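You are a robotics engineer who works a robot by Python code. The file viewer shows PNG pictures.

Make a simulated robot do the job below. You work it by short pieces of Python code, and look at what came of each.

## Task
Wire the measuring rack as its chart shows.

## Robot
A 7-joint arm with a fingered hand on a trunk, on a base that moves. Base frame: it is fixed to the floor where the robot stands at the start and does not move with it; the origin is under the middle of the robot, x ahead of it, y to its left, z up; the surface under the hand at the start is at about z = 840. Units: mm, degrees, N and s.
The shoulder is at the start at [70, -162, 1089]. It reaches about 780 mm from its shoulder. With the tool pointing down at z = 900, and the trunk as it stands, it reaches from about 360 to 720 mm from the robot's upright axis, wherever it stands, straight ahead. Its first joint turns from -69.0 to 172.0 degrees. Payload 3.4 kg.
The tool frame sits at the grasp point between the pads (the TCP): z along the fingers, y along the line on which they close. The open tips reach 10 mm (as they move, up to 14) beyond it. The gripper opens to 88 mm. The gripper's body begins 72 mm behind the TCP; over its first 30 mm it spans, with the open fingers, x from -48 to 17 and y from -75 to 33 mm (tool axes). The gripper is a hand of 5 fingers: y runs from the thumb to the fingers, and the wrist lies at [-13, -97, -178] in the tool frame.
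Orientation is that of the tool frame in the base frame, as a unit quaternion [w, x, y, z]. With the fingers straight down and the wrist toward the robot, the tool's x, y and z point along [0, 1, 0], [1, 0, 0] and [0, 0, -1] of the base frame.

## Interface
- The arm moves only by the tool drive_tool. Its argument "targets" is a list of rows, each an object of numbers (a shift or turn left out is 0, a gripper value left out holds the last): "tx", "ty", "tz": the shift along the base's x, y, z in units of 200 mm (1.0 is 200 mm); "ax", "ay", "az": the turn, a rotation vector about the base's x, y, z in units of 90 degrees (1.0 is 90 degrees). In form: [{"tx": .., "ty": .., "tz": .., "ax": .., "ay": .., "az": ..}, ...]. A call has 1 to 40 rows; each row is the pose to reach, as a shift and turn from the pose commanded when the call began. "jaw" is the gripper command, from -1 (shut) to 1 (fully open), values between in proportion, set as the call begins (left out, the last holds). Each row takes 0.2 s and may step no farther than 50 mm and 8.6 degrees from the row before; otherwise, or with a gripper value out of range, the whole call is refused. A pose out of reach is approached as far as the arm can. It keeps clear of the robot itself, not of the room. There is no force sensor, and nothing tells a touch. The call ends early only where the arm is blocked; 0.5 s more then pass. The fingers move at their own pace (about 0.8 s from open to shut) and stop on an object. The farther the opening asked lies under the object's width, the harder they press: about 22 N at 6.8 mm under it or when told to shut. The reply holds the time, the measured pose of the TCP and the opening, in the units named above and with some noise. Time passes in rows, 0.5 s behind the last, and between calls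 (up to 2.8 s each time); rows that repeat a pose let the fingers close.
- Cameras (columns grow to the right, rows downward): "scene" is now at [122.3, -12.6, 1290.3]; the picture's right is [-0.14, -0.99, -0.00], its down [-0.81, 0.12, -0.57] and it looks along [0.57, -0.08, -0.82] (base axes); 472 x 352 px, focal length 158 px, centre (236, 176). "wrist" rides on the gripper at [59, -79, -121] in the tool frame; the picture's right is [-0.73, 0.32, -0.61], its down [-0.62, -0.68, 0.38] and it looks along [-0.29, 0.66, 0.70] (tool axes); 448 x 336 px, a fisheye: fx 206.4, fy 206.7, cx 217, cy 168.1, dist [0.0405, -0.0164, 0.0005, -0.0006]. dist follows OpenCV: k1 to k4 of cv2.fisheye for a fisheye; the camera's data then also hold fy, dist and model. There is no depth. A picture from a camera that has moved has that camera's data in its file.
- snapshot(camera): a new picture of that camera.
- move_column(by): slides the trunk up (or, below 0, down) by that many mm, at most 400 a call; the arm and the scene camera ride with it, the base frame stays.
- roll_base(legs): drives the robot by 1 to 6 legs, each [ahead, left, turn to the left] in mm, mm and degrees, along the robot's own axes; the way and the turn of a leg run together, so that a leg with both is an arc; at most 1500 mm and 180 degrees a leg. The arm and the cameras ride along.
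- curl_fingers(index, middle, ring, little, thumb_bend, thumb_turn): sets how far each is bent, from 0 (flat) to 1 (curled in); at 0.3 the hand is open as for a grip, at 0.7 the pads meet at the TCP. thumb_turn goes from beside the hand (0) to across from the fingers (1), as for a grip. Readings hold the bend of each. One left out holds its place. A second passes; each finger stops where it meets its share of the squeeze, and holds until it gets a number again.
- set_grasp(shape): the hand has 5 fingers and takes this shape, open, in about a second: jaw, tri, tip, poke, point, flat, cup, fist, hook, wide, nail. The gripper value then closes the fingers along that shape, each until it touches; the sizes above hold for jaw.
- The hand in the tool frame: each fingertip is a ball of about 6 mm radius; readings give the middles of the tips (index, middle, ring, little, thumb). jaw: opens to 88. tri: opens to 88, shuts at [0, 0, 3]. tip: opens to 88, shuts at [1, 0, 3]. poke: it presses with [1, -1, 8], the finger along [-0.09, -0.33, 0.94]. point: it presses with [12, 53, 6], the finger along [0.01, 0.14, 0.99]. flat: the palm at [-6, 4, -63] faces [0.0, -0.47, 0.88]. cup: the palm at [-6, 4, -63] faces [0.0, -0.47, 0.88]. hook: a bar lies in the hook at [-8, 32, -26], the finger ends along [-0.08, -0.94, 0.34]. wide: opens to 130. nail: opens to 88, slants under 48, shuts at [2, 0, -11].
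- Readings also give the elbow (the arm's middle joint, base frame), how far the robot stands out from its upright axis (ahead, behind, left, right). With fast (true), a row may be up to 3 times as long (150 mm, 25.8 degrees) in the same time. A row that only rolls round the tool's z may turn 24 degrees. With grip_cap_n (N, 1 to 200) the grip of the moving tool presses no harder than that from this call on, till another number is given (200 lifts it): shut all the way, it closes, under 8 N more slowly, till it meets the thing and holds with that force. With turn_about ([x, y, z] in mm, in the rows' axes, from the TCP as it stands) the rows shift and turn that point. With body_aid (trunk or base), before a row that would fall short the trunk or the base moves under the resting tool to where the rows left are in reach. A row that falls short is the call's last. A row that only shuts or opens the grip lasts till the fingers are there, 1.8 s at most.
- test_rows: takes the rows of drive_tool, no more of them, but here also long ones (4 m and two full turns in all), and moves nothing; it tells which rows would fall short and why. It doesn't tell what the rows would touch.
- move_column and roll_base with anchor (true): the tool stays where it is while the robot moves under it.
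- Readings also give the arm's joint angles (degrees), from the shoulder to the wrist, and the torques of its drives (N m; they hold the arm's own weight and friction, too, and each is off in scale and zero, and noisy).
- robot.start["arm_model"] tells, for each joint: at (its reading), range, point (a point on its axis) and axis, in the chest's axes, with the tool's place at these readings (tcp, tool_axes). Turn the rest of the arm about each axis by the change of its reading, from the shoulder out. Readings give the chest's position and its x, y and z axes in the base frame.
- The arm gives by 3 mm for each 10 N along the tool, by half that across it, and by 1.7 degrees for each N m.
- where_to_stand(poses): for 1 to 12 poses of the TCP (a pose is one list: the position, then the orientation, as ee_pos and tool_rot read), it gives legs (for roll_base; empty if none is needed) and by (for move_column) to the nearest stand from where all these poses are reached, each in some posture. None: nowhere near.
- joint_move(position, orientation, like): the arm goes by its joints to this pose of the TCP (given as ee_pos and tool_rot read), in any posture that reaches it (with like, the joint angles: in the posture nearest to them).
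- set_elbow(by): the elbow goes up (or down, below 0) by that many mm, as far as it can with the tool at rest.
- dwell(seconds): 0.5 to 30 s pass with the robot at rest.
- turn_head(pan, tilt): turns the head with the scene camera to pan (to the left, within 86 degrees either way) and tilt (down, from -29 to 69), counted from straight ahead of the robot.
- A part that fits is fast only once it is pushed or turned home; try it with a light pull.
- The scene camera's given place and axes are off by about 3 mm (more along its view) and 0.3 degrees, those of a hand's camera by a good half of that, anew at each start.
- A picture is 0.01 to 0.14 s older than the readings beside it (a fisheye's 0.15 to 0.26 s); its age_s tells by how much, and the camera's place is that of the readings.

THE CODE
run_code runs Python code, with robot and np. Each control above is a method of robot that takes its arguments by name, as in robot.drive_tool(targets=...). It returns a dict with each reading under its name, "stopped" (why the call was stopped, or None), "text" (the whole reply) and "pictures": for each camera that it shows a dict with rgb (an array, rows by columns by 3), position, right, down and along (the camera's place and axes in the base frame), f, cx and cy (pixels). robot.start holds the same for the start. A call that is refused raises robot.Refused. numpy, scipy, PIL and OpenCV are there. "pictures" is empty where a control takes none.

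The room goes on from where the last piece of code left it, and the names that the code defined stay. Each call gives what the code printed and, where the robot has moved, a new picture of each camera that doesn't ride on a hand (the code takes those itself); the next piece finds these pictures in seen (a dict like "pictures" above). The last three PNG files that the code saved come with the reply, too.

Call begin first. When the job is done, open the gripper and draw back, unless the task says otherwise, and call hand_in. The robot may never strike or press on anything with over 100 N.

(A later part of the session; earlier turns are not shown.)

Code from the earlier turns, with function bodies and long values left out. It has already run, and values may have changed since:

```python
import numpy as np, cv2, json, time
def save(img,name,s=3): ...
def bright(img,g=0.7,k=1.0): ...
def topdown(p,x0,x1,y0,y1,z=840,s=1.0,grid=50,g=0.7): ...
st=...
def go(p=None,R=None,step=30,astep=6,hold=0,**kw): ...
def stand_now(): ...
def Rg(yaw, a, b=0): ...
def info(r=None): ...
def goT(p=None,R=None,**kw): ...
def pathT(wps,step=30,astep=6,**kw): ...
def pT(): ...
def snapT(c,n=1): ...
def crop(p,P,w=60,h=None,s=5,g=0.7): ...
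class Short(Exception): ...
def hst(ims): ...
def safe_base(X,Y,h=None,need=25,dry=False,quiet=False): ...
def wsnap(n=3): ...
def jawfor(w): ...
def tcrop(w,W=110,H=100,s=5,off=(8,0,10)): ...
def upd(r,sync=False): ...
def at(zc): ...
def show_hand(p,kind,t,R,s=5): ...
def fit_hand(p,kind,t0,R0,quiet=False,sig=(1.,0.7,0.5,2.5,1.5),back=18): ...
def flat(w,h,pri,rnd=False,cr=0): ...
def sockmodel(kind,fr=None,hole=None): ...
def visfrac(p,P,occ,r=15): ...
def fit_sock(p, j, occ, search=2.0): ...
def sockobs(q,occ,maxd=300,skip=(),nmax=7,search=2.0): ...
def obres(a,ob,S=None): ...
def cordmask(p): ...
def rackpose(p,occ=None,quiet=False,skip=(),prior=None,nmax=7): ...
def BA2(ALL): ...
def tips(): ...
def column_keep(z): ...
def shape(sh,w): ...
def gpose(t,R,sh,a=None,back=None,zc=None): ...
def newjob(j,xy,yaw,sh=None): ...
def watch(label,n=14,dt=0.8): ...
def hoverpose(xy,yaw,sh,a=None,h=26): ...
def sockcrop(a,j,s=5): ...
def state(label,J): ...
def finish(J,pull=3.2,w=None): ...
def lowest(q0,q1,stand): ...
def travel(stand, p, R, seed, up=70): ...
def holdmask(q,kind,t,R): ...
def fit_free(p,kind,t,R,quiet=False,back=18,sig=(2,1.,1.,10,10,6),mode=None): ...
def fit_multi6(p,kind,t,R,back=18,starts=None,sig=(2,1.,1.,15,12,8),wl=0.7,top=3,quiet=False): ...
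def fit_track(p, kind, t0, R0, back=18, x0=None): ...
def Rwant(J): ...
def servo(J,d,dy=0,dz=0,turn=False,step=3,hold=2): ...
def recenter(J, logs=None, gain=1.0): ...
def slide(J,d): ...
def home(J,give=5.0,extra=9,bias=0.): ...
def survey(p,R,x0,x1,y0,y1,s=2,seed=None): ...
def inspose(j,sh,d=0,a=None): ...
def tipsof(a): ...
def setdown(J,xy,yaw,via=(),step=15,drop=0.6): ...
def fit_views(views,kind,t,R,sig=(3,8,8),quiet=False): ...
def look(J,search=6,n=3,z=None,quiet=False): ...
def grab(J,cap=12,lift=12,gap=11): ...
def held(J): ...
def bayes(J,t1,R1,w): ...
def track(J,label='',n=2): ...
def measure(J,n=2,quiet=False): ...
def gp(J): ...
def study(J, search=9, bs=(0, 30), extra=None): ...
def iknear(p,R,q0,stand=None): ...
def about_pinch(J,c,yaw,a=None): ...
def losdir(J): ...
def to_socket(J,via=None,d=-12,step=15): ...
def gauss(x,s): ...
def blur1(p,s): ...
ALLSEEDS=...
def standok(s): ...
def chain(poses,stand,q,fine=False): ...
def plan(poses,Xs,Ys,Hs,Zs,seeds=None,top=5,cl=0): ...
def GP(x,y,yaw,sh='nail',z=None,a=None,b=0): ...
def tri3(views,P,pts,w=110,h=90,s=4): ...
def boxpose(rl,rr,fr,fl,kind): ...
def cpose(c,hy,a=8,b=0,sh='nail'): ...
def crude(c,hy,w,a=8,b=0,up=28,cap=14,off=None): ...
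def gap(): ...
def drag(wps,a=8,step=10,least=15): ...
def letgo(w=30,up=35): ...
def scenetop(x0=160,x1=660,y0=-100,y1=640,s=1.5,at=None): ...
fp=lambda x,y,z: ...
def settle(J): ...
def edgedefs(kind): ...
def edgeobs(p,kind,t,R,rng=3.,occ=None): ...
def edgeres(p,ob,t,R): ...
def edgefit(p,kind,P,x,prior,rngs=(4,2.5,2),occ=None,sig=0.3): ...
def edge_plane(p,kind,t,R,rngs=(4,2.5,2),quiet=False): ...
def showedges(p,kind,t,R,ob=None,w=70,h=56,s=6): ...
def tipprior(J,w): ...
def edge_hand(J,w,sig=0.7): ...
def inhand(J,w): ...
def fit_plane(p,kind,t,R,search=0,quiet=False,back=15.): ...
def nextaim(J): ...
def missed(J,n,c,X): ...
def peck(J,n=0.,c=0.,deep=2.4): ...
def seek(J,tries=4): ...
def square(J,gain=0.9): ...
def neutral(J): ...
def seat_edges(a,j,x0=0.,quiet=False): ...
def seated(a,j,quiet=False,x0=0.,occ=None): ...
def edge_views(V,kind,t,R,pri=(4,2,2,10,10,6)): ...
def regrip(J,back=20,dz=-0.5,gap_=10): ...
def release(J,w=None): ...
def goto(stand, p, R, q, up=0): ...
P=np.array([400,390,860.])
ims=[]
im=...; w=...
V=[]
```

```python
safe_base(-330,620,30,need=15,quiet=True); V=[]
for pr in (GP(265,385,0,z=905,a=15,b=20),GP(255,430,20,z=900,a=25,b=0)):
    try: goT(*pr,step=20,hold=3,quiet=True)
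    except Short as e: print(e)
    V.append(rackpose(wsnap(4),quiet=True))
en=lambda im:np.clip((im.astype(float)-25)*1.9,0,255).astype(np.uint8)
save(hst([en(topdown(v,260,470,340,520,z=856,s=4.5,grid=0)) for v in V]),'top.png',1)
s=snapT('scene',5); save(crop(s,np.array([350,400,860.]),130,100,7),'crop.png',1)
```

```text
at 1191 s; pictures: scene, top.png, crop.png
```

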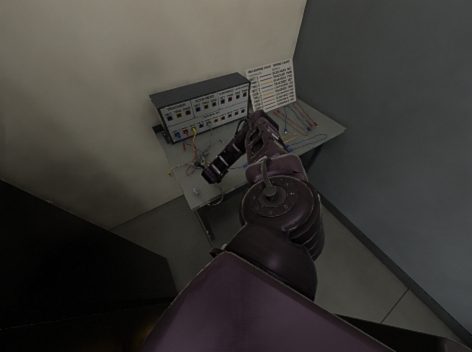

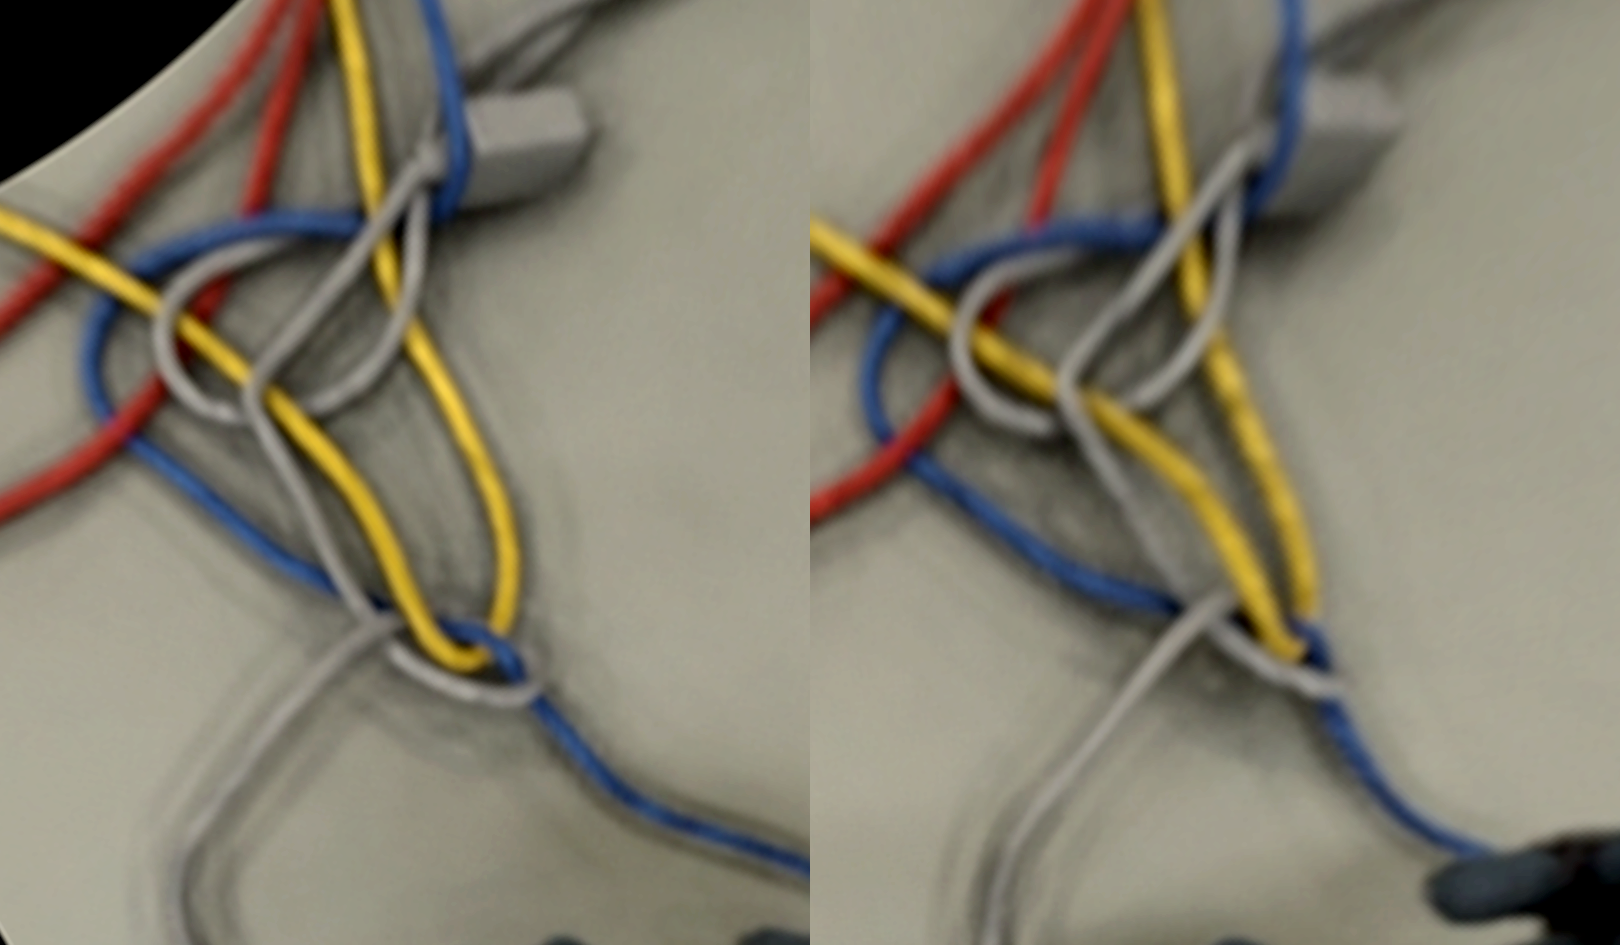

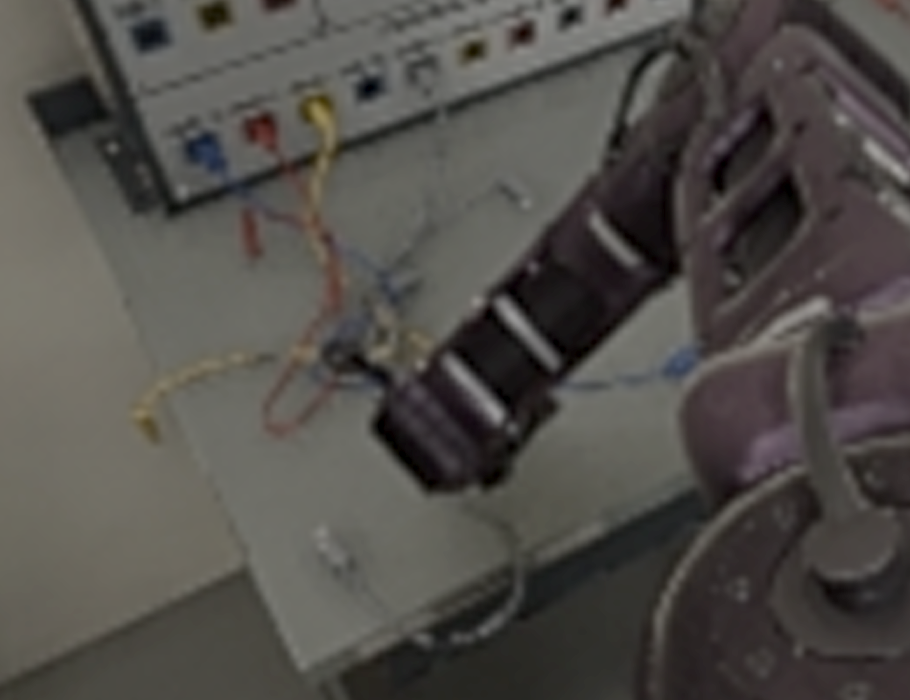

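```python
print([v['position'].round() for v in V])
safe_base(-250,620,30,need=15,quiet=True)
for pr in (GP(340,395,0,z=915,a=20,b=35),GP(345,420,0,z=925,a=25,b=-8)):
    try: goT(*pr,step=20,hold=3,quiet=True)
    except Short as e: print(e)
    V.append(rackpose(wsnap(4),quiet=True))
print([v['position'].round() for v in V])
def anag(a,b,x0,x1,y0,y1,z,s=4):
    A=en(topdown(a,x0,x1,y0,y1,z=z,s=s,grid=0)).mean(-1); B=en(topdown(b,x0,x1,y0,y1,z=z,s=s,grid=0)).mean(-1); return np.stack([A,B,B],-1).astype(np.uint8)
save(hst([en(topdown(v,300,470,370,520,z=856,s=5,grid=20)) for v in V[2:]]),'top.png',1)
```

```text
[array([ 292.,  415., 1043.]), array([ 233.,  504., 1024.])]
[array([ 292.,  415., 1043.]), array([ 233.,  504., 1024.]), array([ 355.,  388., 1058.]), array([ 352.,  512., 1036.])]
at 1197 s; pictures: scene, top.png
```

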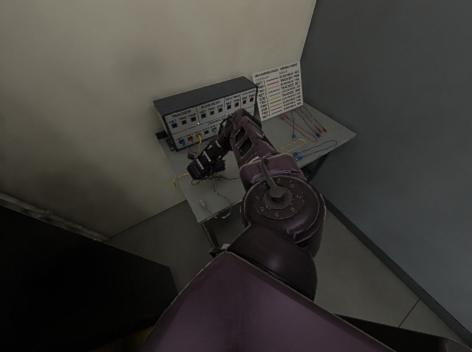

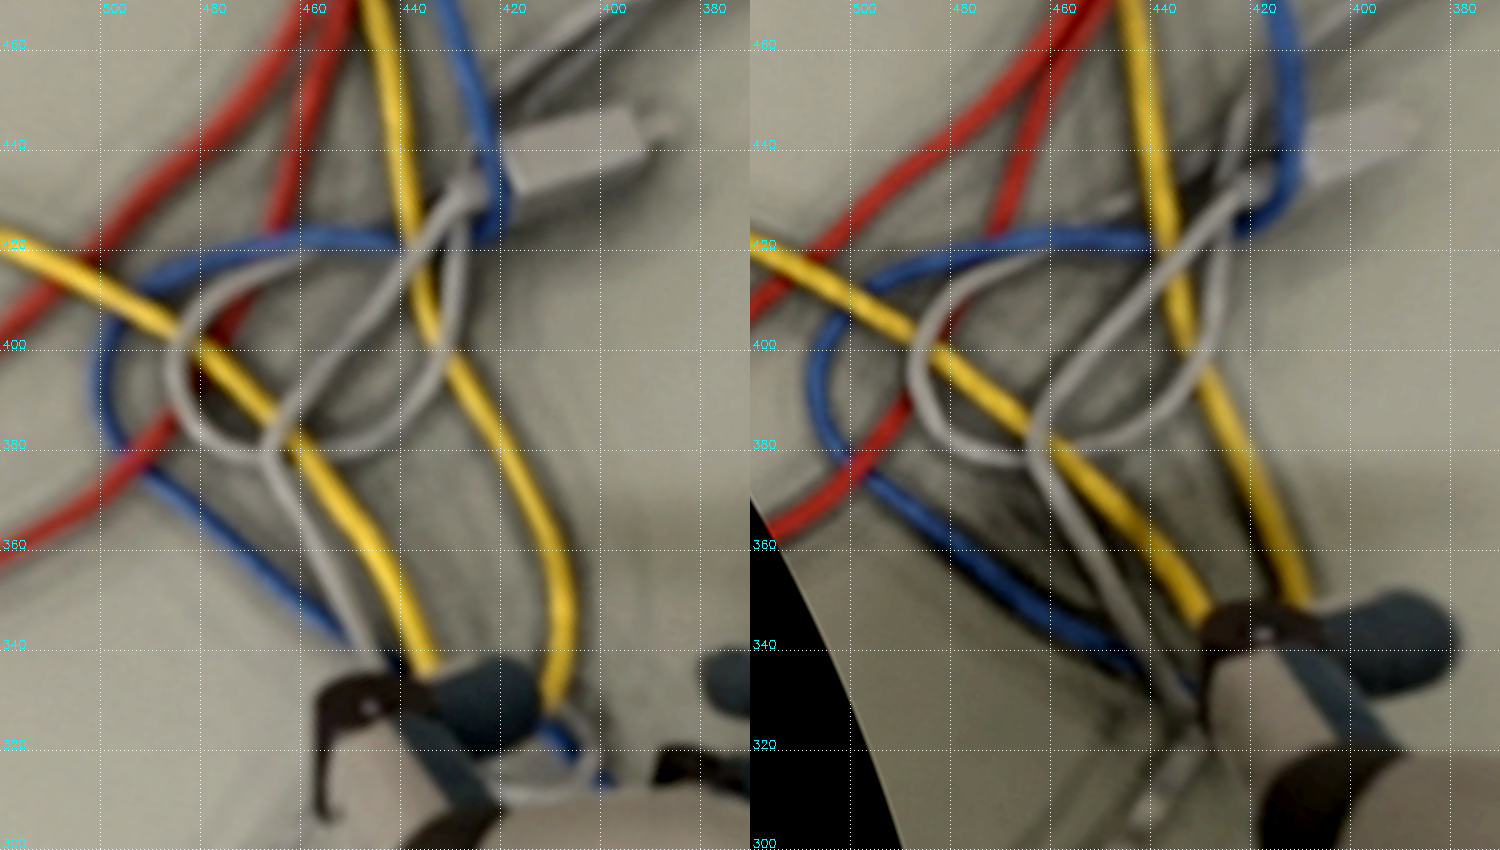

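```python
src='''
def cage(c,hy,a=12,b=0,w=13,dz=-3.5,up=30):
    p,R=cpose(np.array(c,float)+[0,0,dz],hy,a,b); shape('nail',w)
    goT(p+[0,0,up],R,step=25,astep=7,hold=2,quiet=True); o=rackpose(wsnap(2),quiet=True)['off']
    goT(p-o,step=6,hold=2,quiet=True,free=False); i0=tcrop(wsnap(1),s=4)
    go(hold=3,jaw=-1,grip_cap_n=6,quiet=True,free=False); go(hold=1,jaw=-1,grip_cap_n=200,quiet=True,free=False); print(tips())
    return [i0,tcrop(wsnap(1),s=4)]
'''
exec(src); open('lib44.py','w').write(src)
r=plan([cpose([398,451,861],-30,22),cpose([400,400,920],-30,22),cpose([380,300,880],-30,22)],[-250,-200,-150],[620,705],[10,30,50],[1300,1400],[ALLSEEDS[0]],top=4)
print(st.q,stand_now())
```

```text
15.6 70 (-150, 705, 50, 1400) [  27   61  -97   51 -108   56    9] [  25   76  -95   66 -110   55    9] [  8  65 -94  38 -91  37 -10]
15.0 70 (-150, 620, 50, 1400) [  37   56 -102   55 -109   65   15] [  39   72 -102   72 -112   66   17] [  22   69 -100   57 -107   48   10]
14.2 70 (-200, 705, 50, 1300) [  39   76  -97   66 -109   67    3] [  37   88  -93   73 -109   67   -2] [ 20  83 -97  55 -95  45 -12]
13.8 70 (-150, 705, 50, 1300) [  35   81  -96   81 -115   67   15] [  30   94  -91   88 -113   65   10] [  15   89  -97   71 -106   42    5]
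[  70.6   55.1 -122.6   83.3 -136.7   81.2    1.9] [-248.12  618.45   29.33 1336.  ]
at 1197 s; pictures: none, as the robot has not moved
```

```python
goto((-150,640,50,1380),*cpose([398,451,950],-33,16),[39,66,-102,66,-112,66,15])
ims=cage([398,451,864.5],-33,16)
drag([([398,449,885],-33),([392,415,915],-33)],a=16,step=8,least=0)
w=wsnap(3); save(hst(ims+[cv2.resize(bright(w['rgb']),None,fx=1.6,fy=1.6)]),'fit.png',1)
```

```text
stand [-148.  637.   50. 1380.] tcp [398. 442. 946.] q [  50.   79. -102.   84. -106.   76.   13.]
ix [2.9, 3.4, -10.7] th [0.6, -3.8, -11.2] d 7.6 w 0.2
[398 449 885] gap 7.6 err [-0.  -0.6  0.9]
[392 415 915] gap 7.6 err [-0.1 -0.7  1.1]
at 1219 s; pictures: scene, fit.png
```

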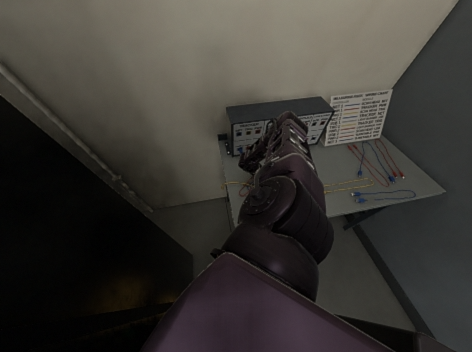

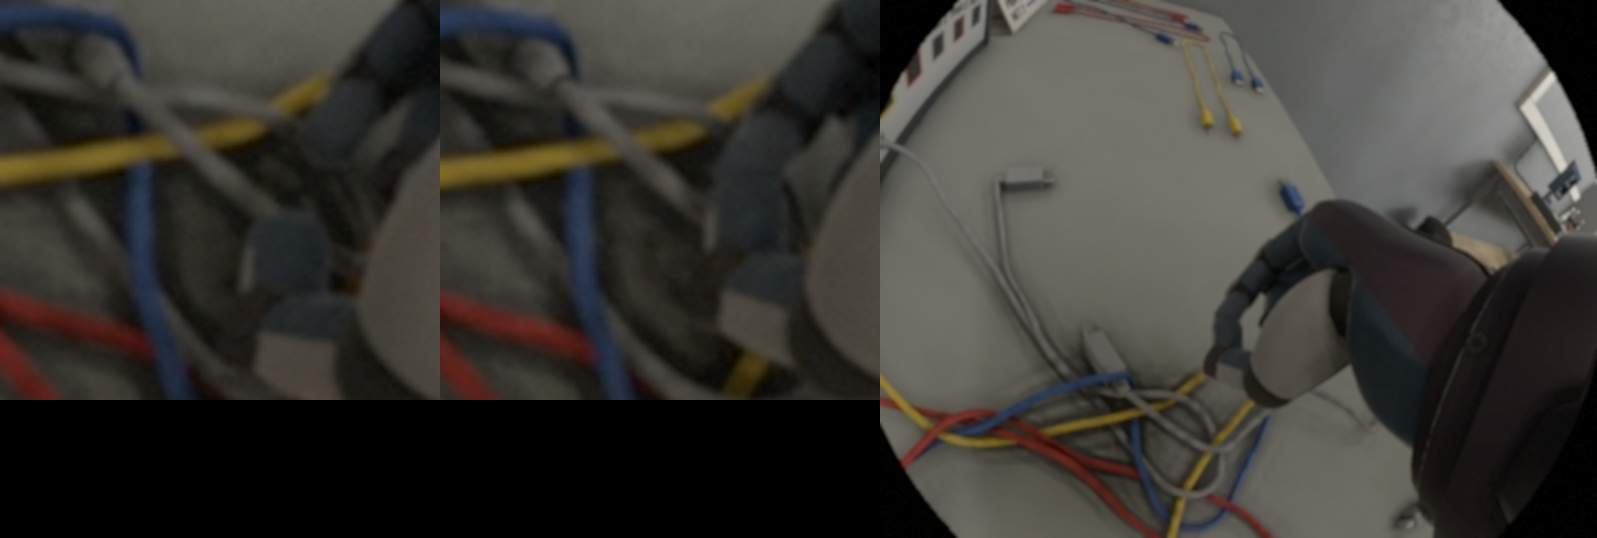

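```python
src='''
def cage(c,hy,a=12,b=0,w=17,dz=-6,up=34,zmin=846.):
    R=Rg(hy,a,b); c=np.array(c,float); p=np.r_[c[:2],max(c[2]+dz,zmin)]-R@np.array([2.,-0.6,-11.5]); shape('nail',w)
    goT(p+[0,0,up],R,step=25,astep=7,hold=2,quiet=True); o=rackpose(wsnap(2),quiet=True)['off']
    goT(p-o,step=6,hold=2,quiet=True,free=False); i0=tcrop(wsnap(1),s=4)
    go(hold=3,jaw=-1,grip_cap_n=6,quiet=True,free=False); go(hold=1,jaw=-1,grip_cap_n=200,quiet=True,free=False); print(tips(),o.round(1))
    return [i0,tcrop(wsnap(1),s=4)]
'''
exec(src); open('lib44.py','w').write(src)
ims=cage([398,451.5,863],-33,16,dz=-7)
drag([([398,449,885],-33),([392,425,905],-33)],a=16,step=8,least=0)
w=wsnap(3); save(hst(ims+[cv2.resize(bright(w['rgb']),None,fx=1.6,fy=1.6)]),'fit.png',1)
```

```text
ix [2.9, 3.0, -10.4] th [2.3, -6.1, -11.0] d 9.1 w 0.1 [-0.2  0.4 -0.2]
[398 449 885] gap 9.1 err [ 1.1 -0.2  0.2]
[392 425 905] gap 9.1 err [ 0.9 -1.5 -0.3]
at 1231 s; pictures: scene, fit.png
```

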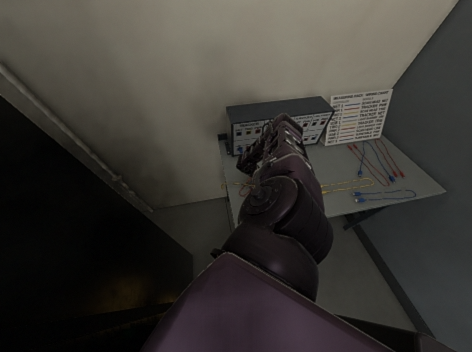

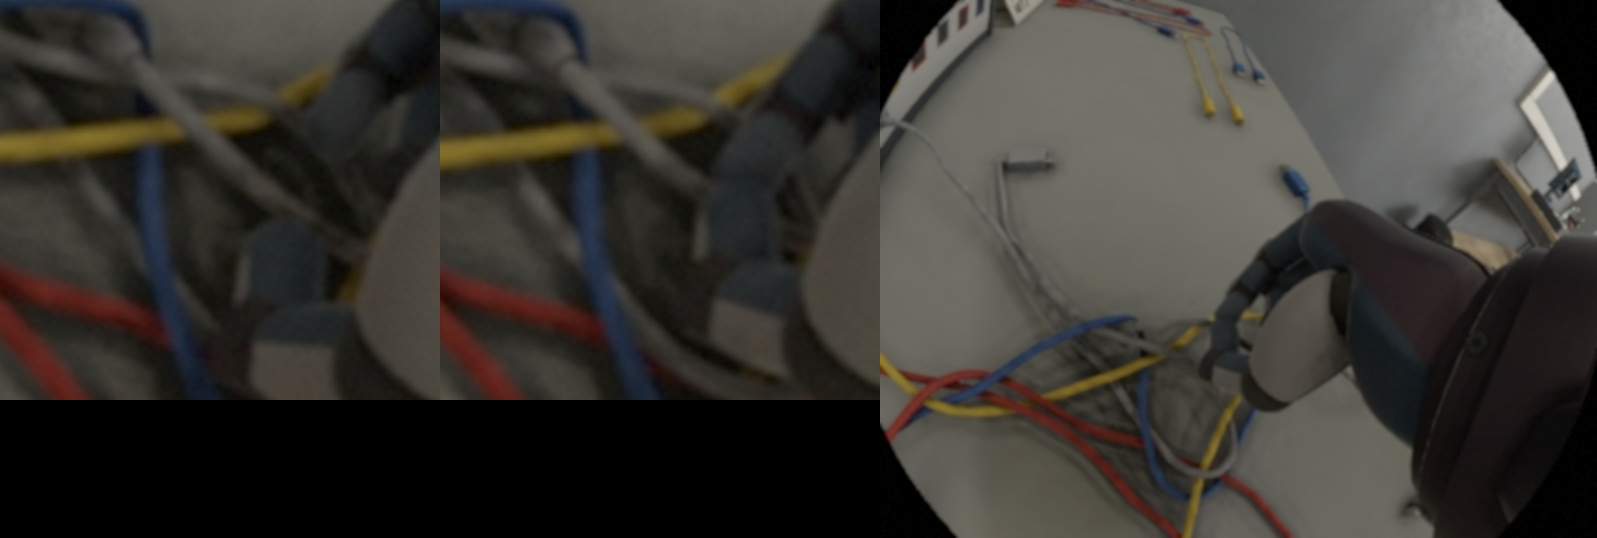

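```python
w=wsnap(5); save(en(crop(w,np.array([425,420,870.]),150,120,7,0.7)),'crop.png',1)
```

```text
at 1231 s; pictures: crop.png
```

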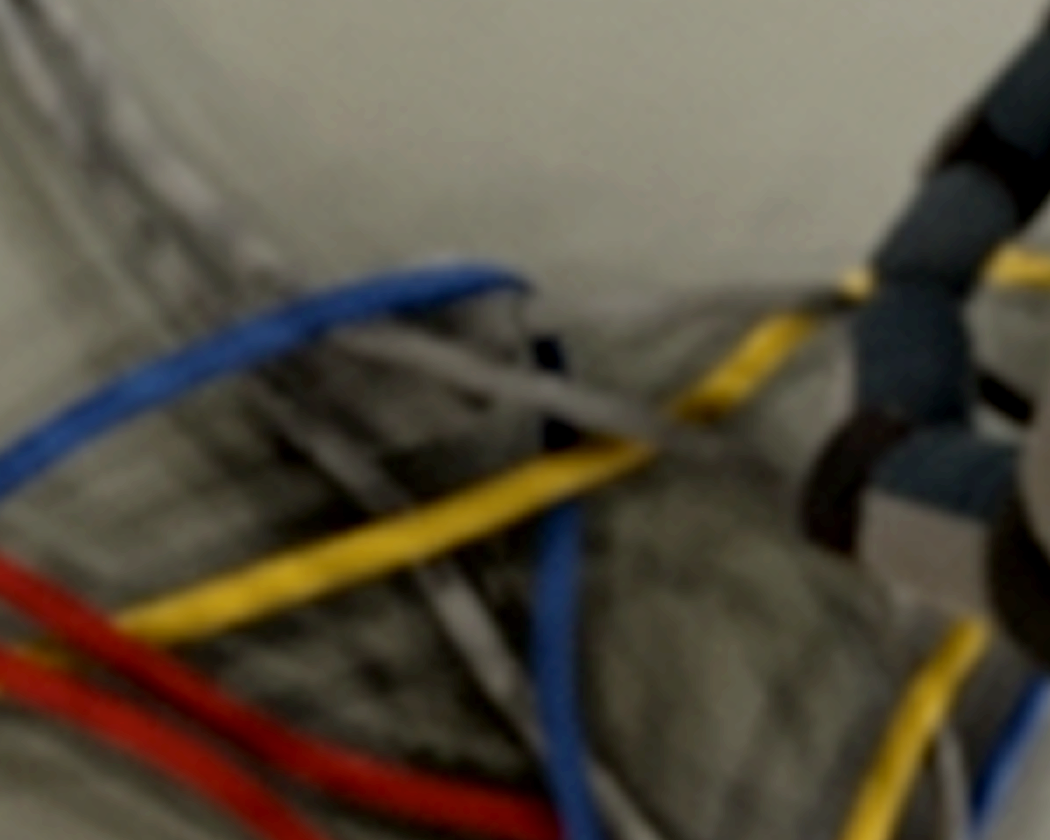

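```python
ims=[]
for c in ([388,440,925],[380,450,950]):
    drag([(c,-33)],a=16,step=6,least=0); go(hold=2,quiet=True,free=False)
    w=wsnap(4); ims.append(en(crop(w,np.array([420,430,880.]),170,140,4,0.7)))
save(hst(ims),'crop.png',1)
```

```text
[388 440 925] gap 9.1 err [1.8 0.8 0.4]
[380 450 950] gap 9.1 err [ 0.6  0.5 -0.2]
at 1235 s; pictures: scene, crop.png
```

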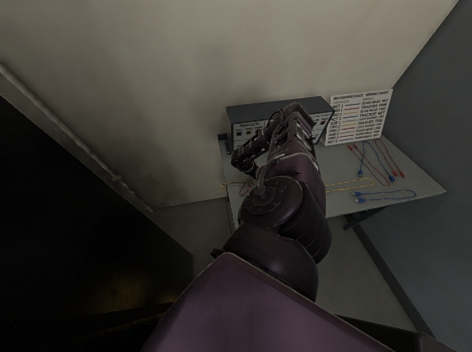

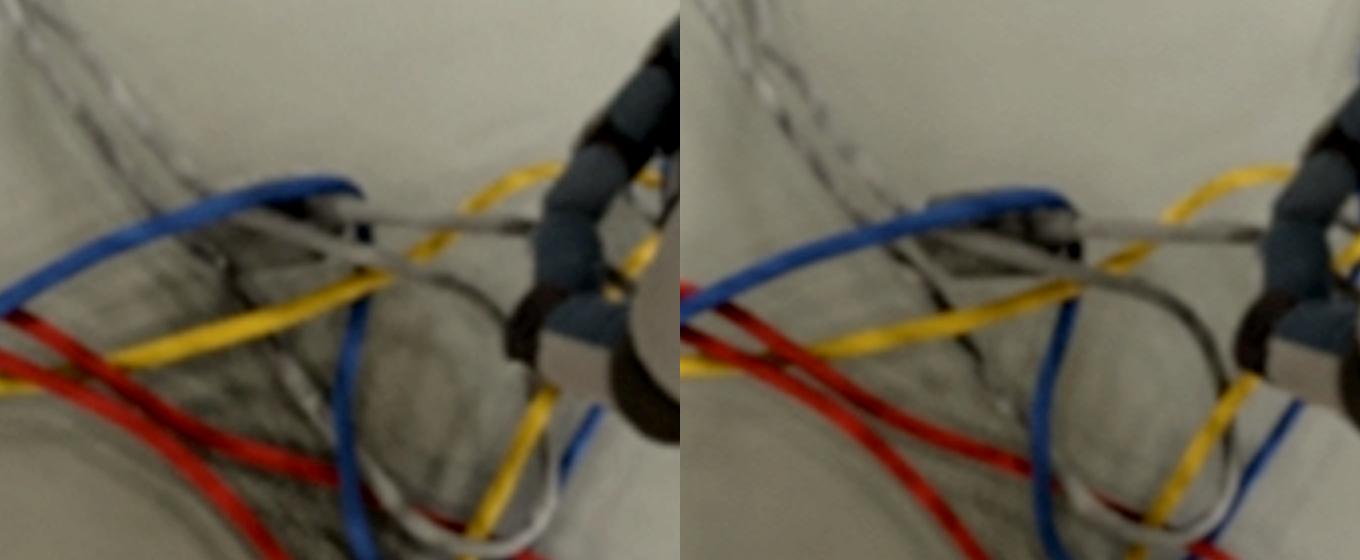

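```python
ims=[]
for c in ([400,400,930],[425,350,915],[440,310,890]):
    drag([(c,-33)],a=16,step=8,least=0)
w=wsnap(3); ims.append(cv2.resize(bright(w['rgb']),None,fx=1.6,fy=1.6))
drag([([430,320,860],-33)],a=16,step=8,least=0); letgo(24,70)
goT(*GP(330,360,-10,z=965,a=22,b=15),step=25,hold=2,quiet=True); w=wsnap(4)
save(hst([en(topdown(w,260,560,250,560,z=856,s=3,grid=50))]+ims),'top.png',1)
```

```text
[400 400 930] gap 9.1 err [-0.2 -1.4 -0.2]
[425 350 915] gap 9.8 err [ 1.3  0.5 -0.7]
[440 310 890] gap 9.8 err [0.6 2.  0.5]
[430 320 860] gap 9.8 err [-0.  -0.9 -2.4]
at 1252 s; pictures: scene, top.png
```

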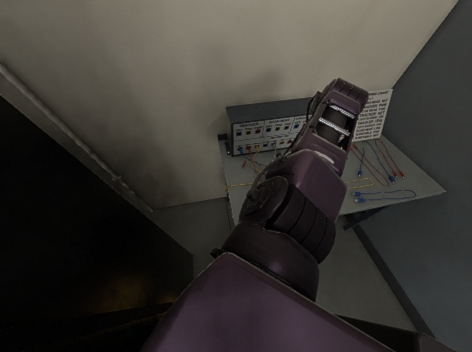

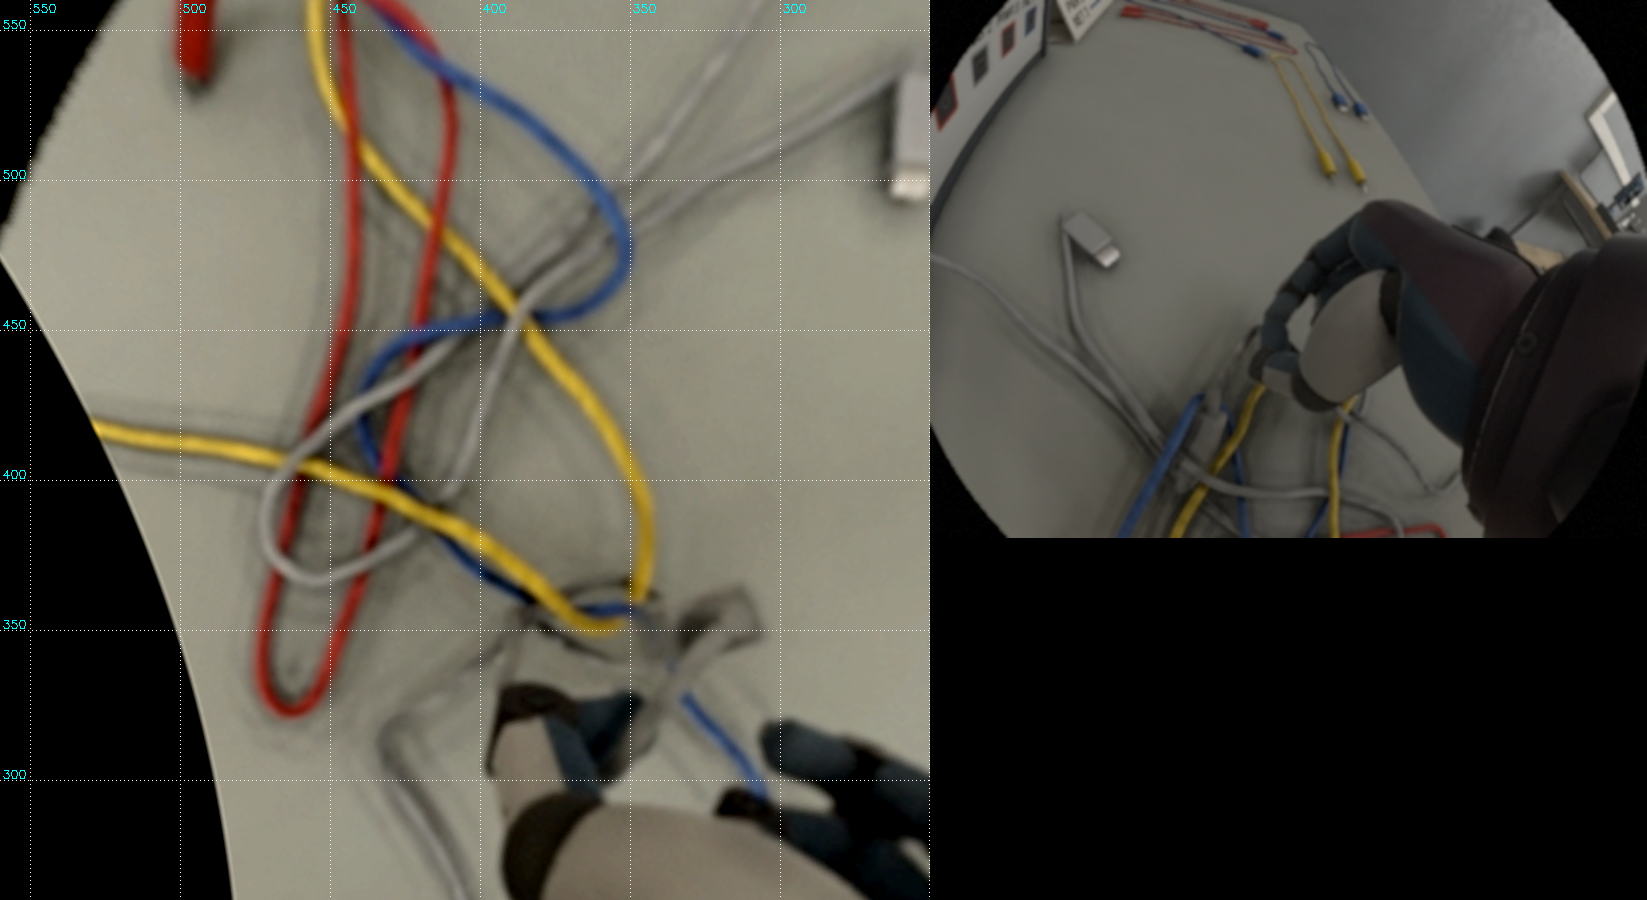

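```python
w=wsnap(4); print(tips()); save(en(cv2.resize(bright(w['rgb']),None,fx=2.4,fy=2.4,interpolation=cv2.INTER_CUBIC)),'wrist.png',1)
```

```text
ix [2.3, 17.0, -11.0] th [2.5, -19.3, -12.3] d 36.3 w 24.2
at 1256 s; pictures: wrist.png
```

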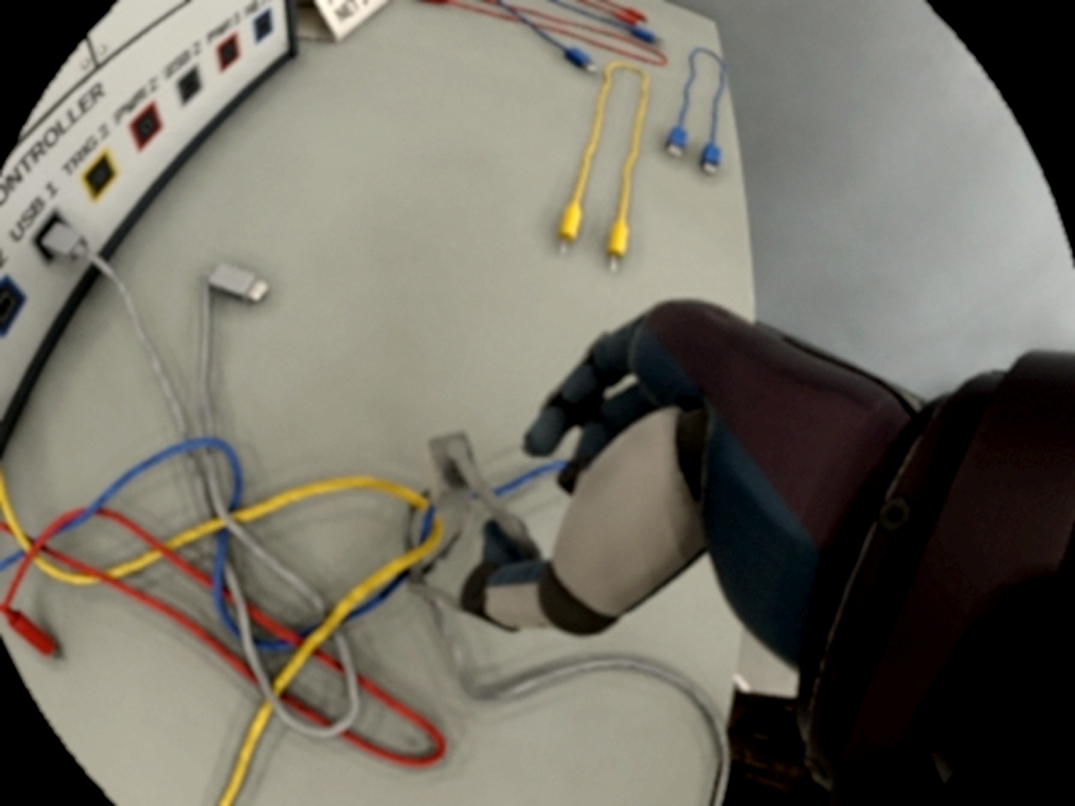

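```python
R=Rg(-15,20,0)
pathT([(cpose([380,320,925],-15,20)[0],R),(cpose([410,300,880],-15,20)[0],R),(cpose([415,300,853],-15,20)[0],R)],step=10,astep=4,quiet=True,free=False)
go(hold=4,jaw=jawfor(62),quiet=True,free=False)
goT(pT()+[0,12,8],step=6,quiet=True,free=False); goT(pT()+[0,0,60],step=10,quiet=True,free=False)
goT(*GP(290,330,-10,z=945,a=22,b=15),step=25,hold=2,quiet=True); w=wsnap(4)
save(hst([en(topdown(w,280,500,220,470,z=850,s=4,grid=25)),cv2.resize(bright(w['rgb']),None,fx=1.5,fy=1.5)]),'top.png',1)
```

```text
at 1268 s; pictures: scene, top.png
```

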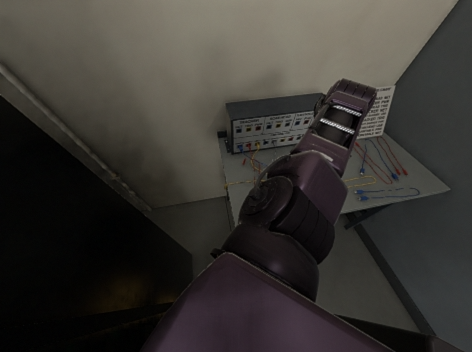

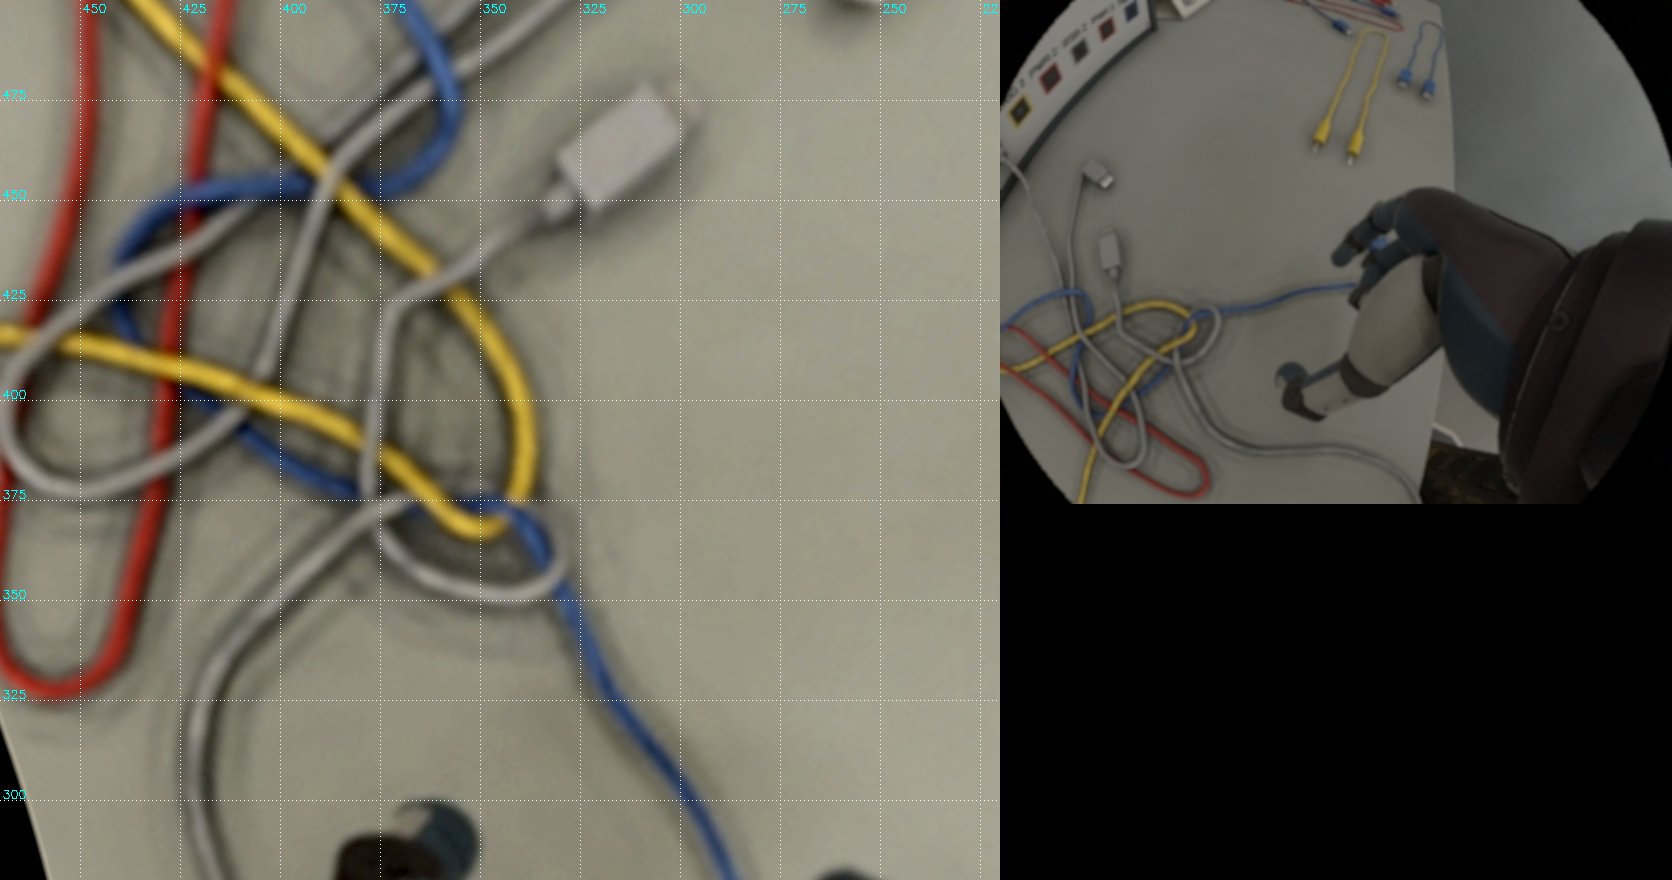

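```python
upd(robot.set_grasp(shape='poke')); F=np.array([0.9,2.5,4.6]); R=Rg(-10,8); o=np.zeros(3); fp=lambda x,y,z:np.array([x,y,z])-R@F-o
goT(fp(359,347,885),R,hold=2,quiet=True); o=rackpose(wsnap(2),quiet=True)['off']; print(o)
goT(fp(360,347,846.8),step=6,hold=1,quiet=True,free=False); ims=[tcrop(wsnap(1),s=4)]
for x,y in ((325,350),(280,352),(235,350)):
    goT(fp(x,y,846.8),step=7,hold=1,quiet=True,free=False)
w=wsnap(3); save(hst(ims+[cv2.resize(bright(w['rgb']),None,fx=2,fy=2)]),'fit.png',1)
```

```text
[-1.19 -0.1   0.09]
at 1279 s; pictures: scene, fit.png
```

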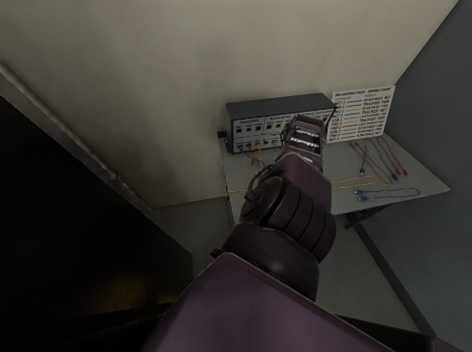

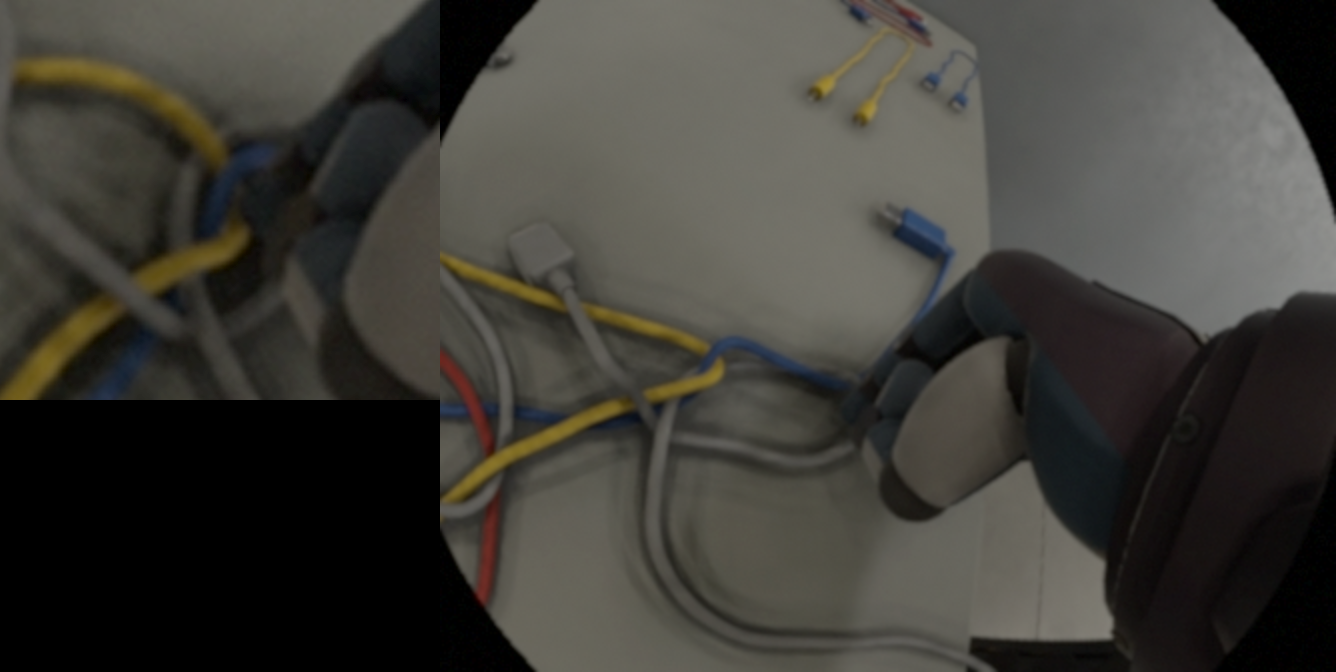

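```python
goT(pT()+[8,0,50],step=10,quiet=True,free=False); shape('nail',17)
V=[]
for pr in (GP(235,340,-10,z=925,a=15,b=25),GP(240,365,-10,z=925,a=22,b=-5)):
    try: goT(*pr,step=20,hold=3,quiet=True)
    except Short as e: print(e)
    V.append(rackpose(wsnap(3),quiet=True))
print([v['position'].round() for v in V]); info()
save(hst([en(topdown(v,210,420,280,440,z=846,s=4.5,grid=20)) for v in V]),'top.png',1)
```

```text
PRETEST would fall short: row 5 (row 5: joint 3, 5 at its end (1 is at the shoulder); short by 5.0 mm and 7.0 degrees; another posture of the arm reaches the last pose; with body_aid the robot looks for a place from which the rows are in reach)
[array([ 298.,  426., 1030.]), array([ 266.,  448., 1041.])]
t 1285.4 posT [241.5 360.6 914.5] err [0.4 0.3 0.2] rerr [ 0.4  0.  -0.1] q [  27   85 -113  117 -150   75   47] elb [ 261  401 1307] w 16.8 chz 1357.8
at 1285 s; pictures: scene, top.png
```

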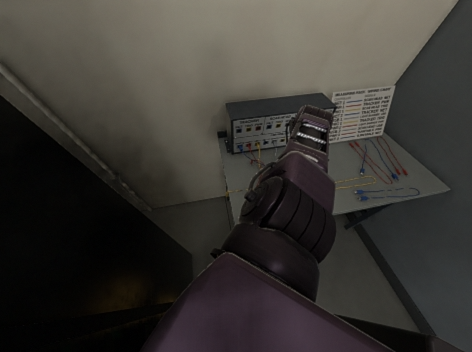

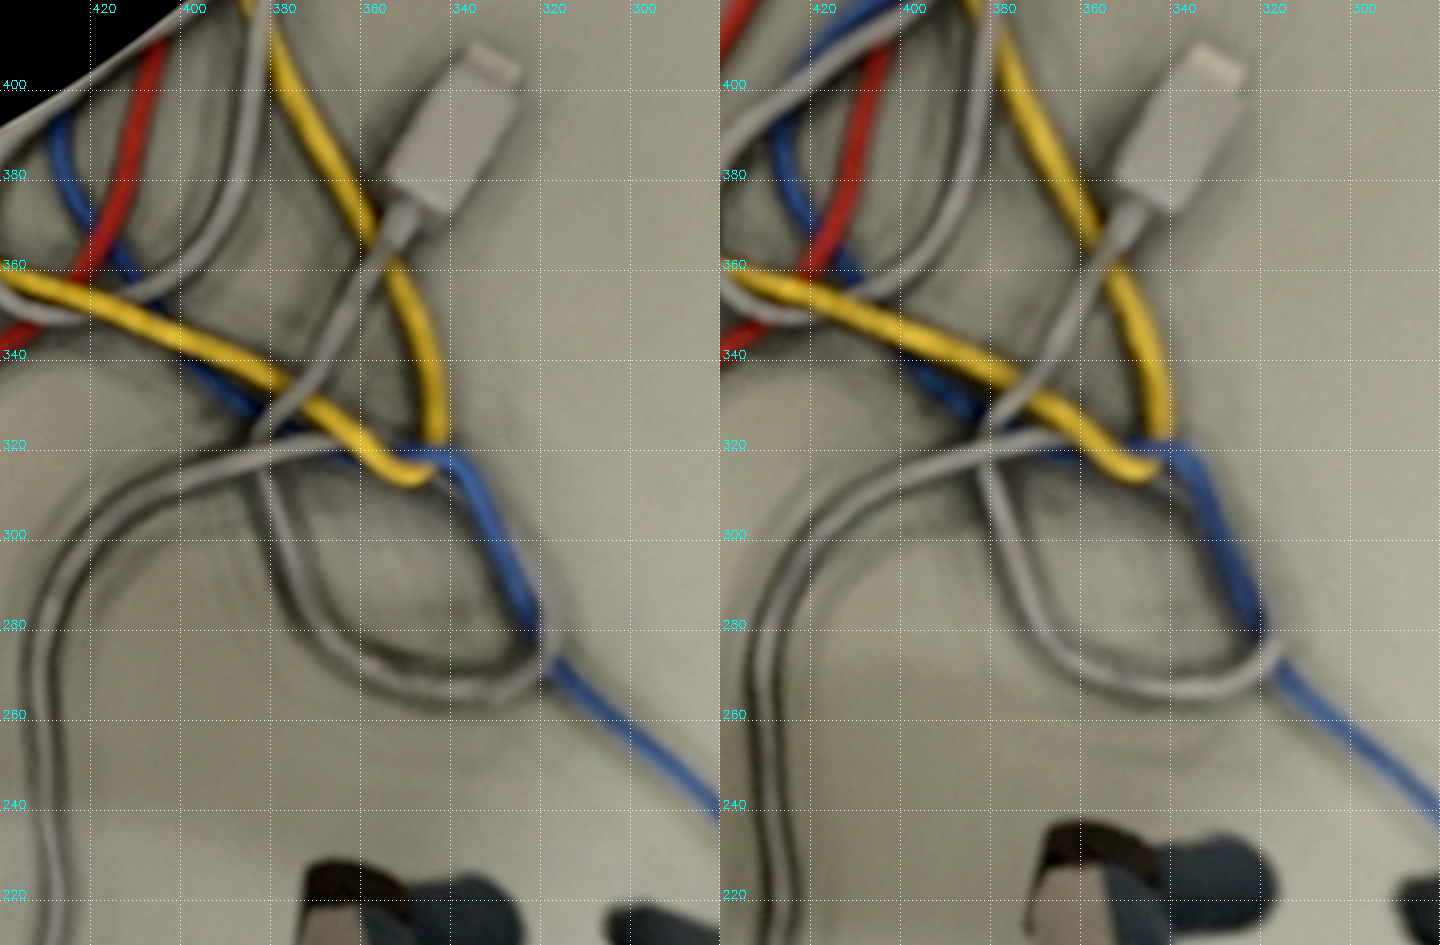

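```python
goto((-250,560,30,1330),*cpose([290,374,950],15,14),[60,65,-110,90,-140,60,-10])
ims=cage([290,374.5,843],15,12,w=15,zmin=845.3)
drag([([285,368,856],15),([260,330,885],10),([245,280,905],0)],a=14,step=7,least=0)
w=wsnap(3); save(hst(ims+[cv2.resize(bright(w['rgb']),None,fx=1.7,fy=1.7)]),'fit.png',1)
```

```text
Traceback (most recent call last):
  File "code207", line 1, in <module>
    goto((-250,560,30,1330),*cpose([290,374,950],15,14),[60,65,-110,90,-140,60,-10])
    ~~~~^^^^^^^^^^^^^^^^^^^^^^^^^^^^^^^^^^^^^^^^^^^^^^^^^^^^^^^^^^^^^^^^^^^^^^^^^^^^
Short: no ik
at 1286 s; pictures: scene
```

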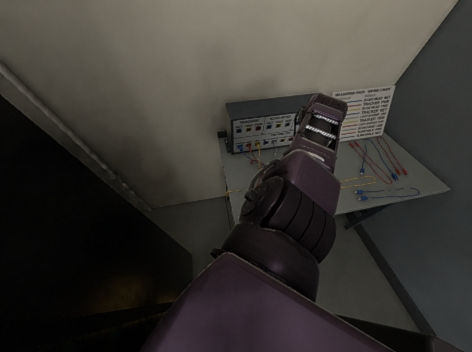

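```python
src='''
def auto(poses,seeds=None,dY=(60,140,220,300,380),dX=(-480,-560,-640,-720),Hs=(10,30,50),Zs=(1250,1320,1390),cl=-6,go_=True,top=2):
    p0,R0=poses[0]; first=(np.r_[p0[:2],max(p0[2],950)],R0); poses=[first]+list(poses); c=np.mean([p for p,R in poses],0)
    Xs=sorted({int(min(c[0]+d,0)) for d in dX}); Ys=sorted({int(np.clip(c[1]+d,-280,705)) for d in dY})
    r=plan(poses,Xs,Ys,Hs,Zs,seeds or [ALLSEEDS[0]],top=0,cl=cl)
    if not r: raise Short('no stand')
    r.sort(key=lambda a:-(min(a[0],22)+0.02*min(a[1],60)))
    for a in r[:top]: print(a[0],a[1],a[2],a[3][1].astype(int),a[3][-1].astype(int))
    if go_: goto(r[0][2],*first,r[0][3][0])
    return r
'''
exec(src); open('lib45.py','w').write(src)
r=auto([cpose([290,374,846],15,14),cpose([245,280,905],0,14),cpose([320,230,900],0,14)])
ims=cage([290,374.5,843],15,12,w=15,zmin=845.3)
drag([([285,368,856],15),([260,330,885],10),([245,280,905],0)],a=14,step=7,least=0)
w=wsnap(3); save(hst(ims+[cv2.resize(bright(w['rgb']),None,fx=1.7,fy=1.7)]),'fit.png',1)
```

```text
20.0 61 (-273, 611, 50, 1390) [  22   67  -98   65 -143   43    0] [  11   72  -93   43 -104   28  -31]
19.4 61 (-273, 611, 50, 1320) [  25   81  -95   84 -145   51   -1] [  11   88  -89   65 -114   33  -21]
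stand [-268.  606.   50. 1391.] tcp [294. 361. 950.] q [  33.   89. -100.   94. -143.   54.   -4.]
ix [5.1, 3.2, -9.7] th [2.1, -8.5, -11.8] d 12.3 w 0.2 [ 1.1  0.8 -0.6]
[285 368 856] gap 11.8 err [ 1.  -0.5 -0.1]
[260 330 885] gap 11.8 err [-0.9 -0.1 -1.4]
[245 280 905] gap 11.8 err [-0.4 -0.5 -1.7]
at 1307 s; pictures: scene, fit.png
```

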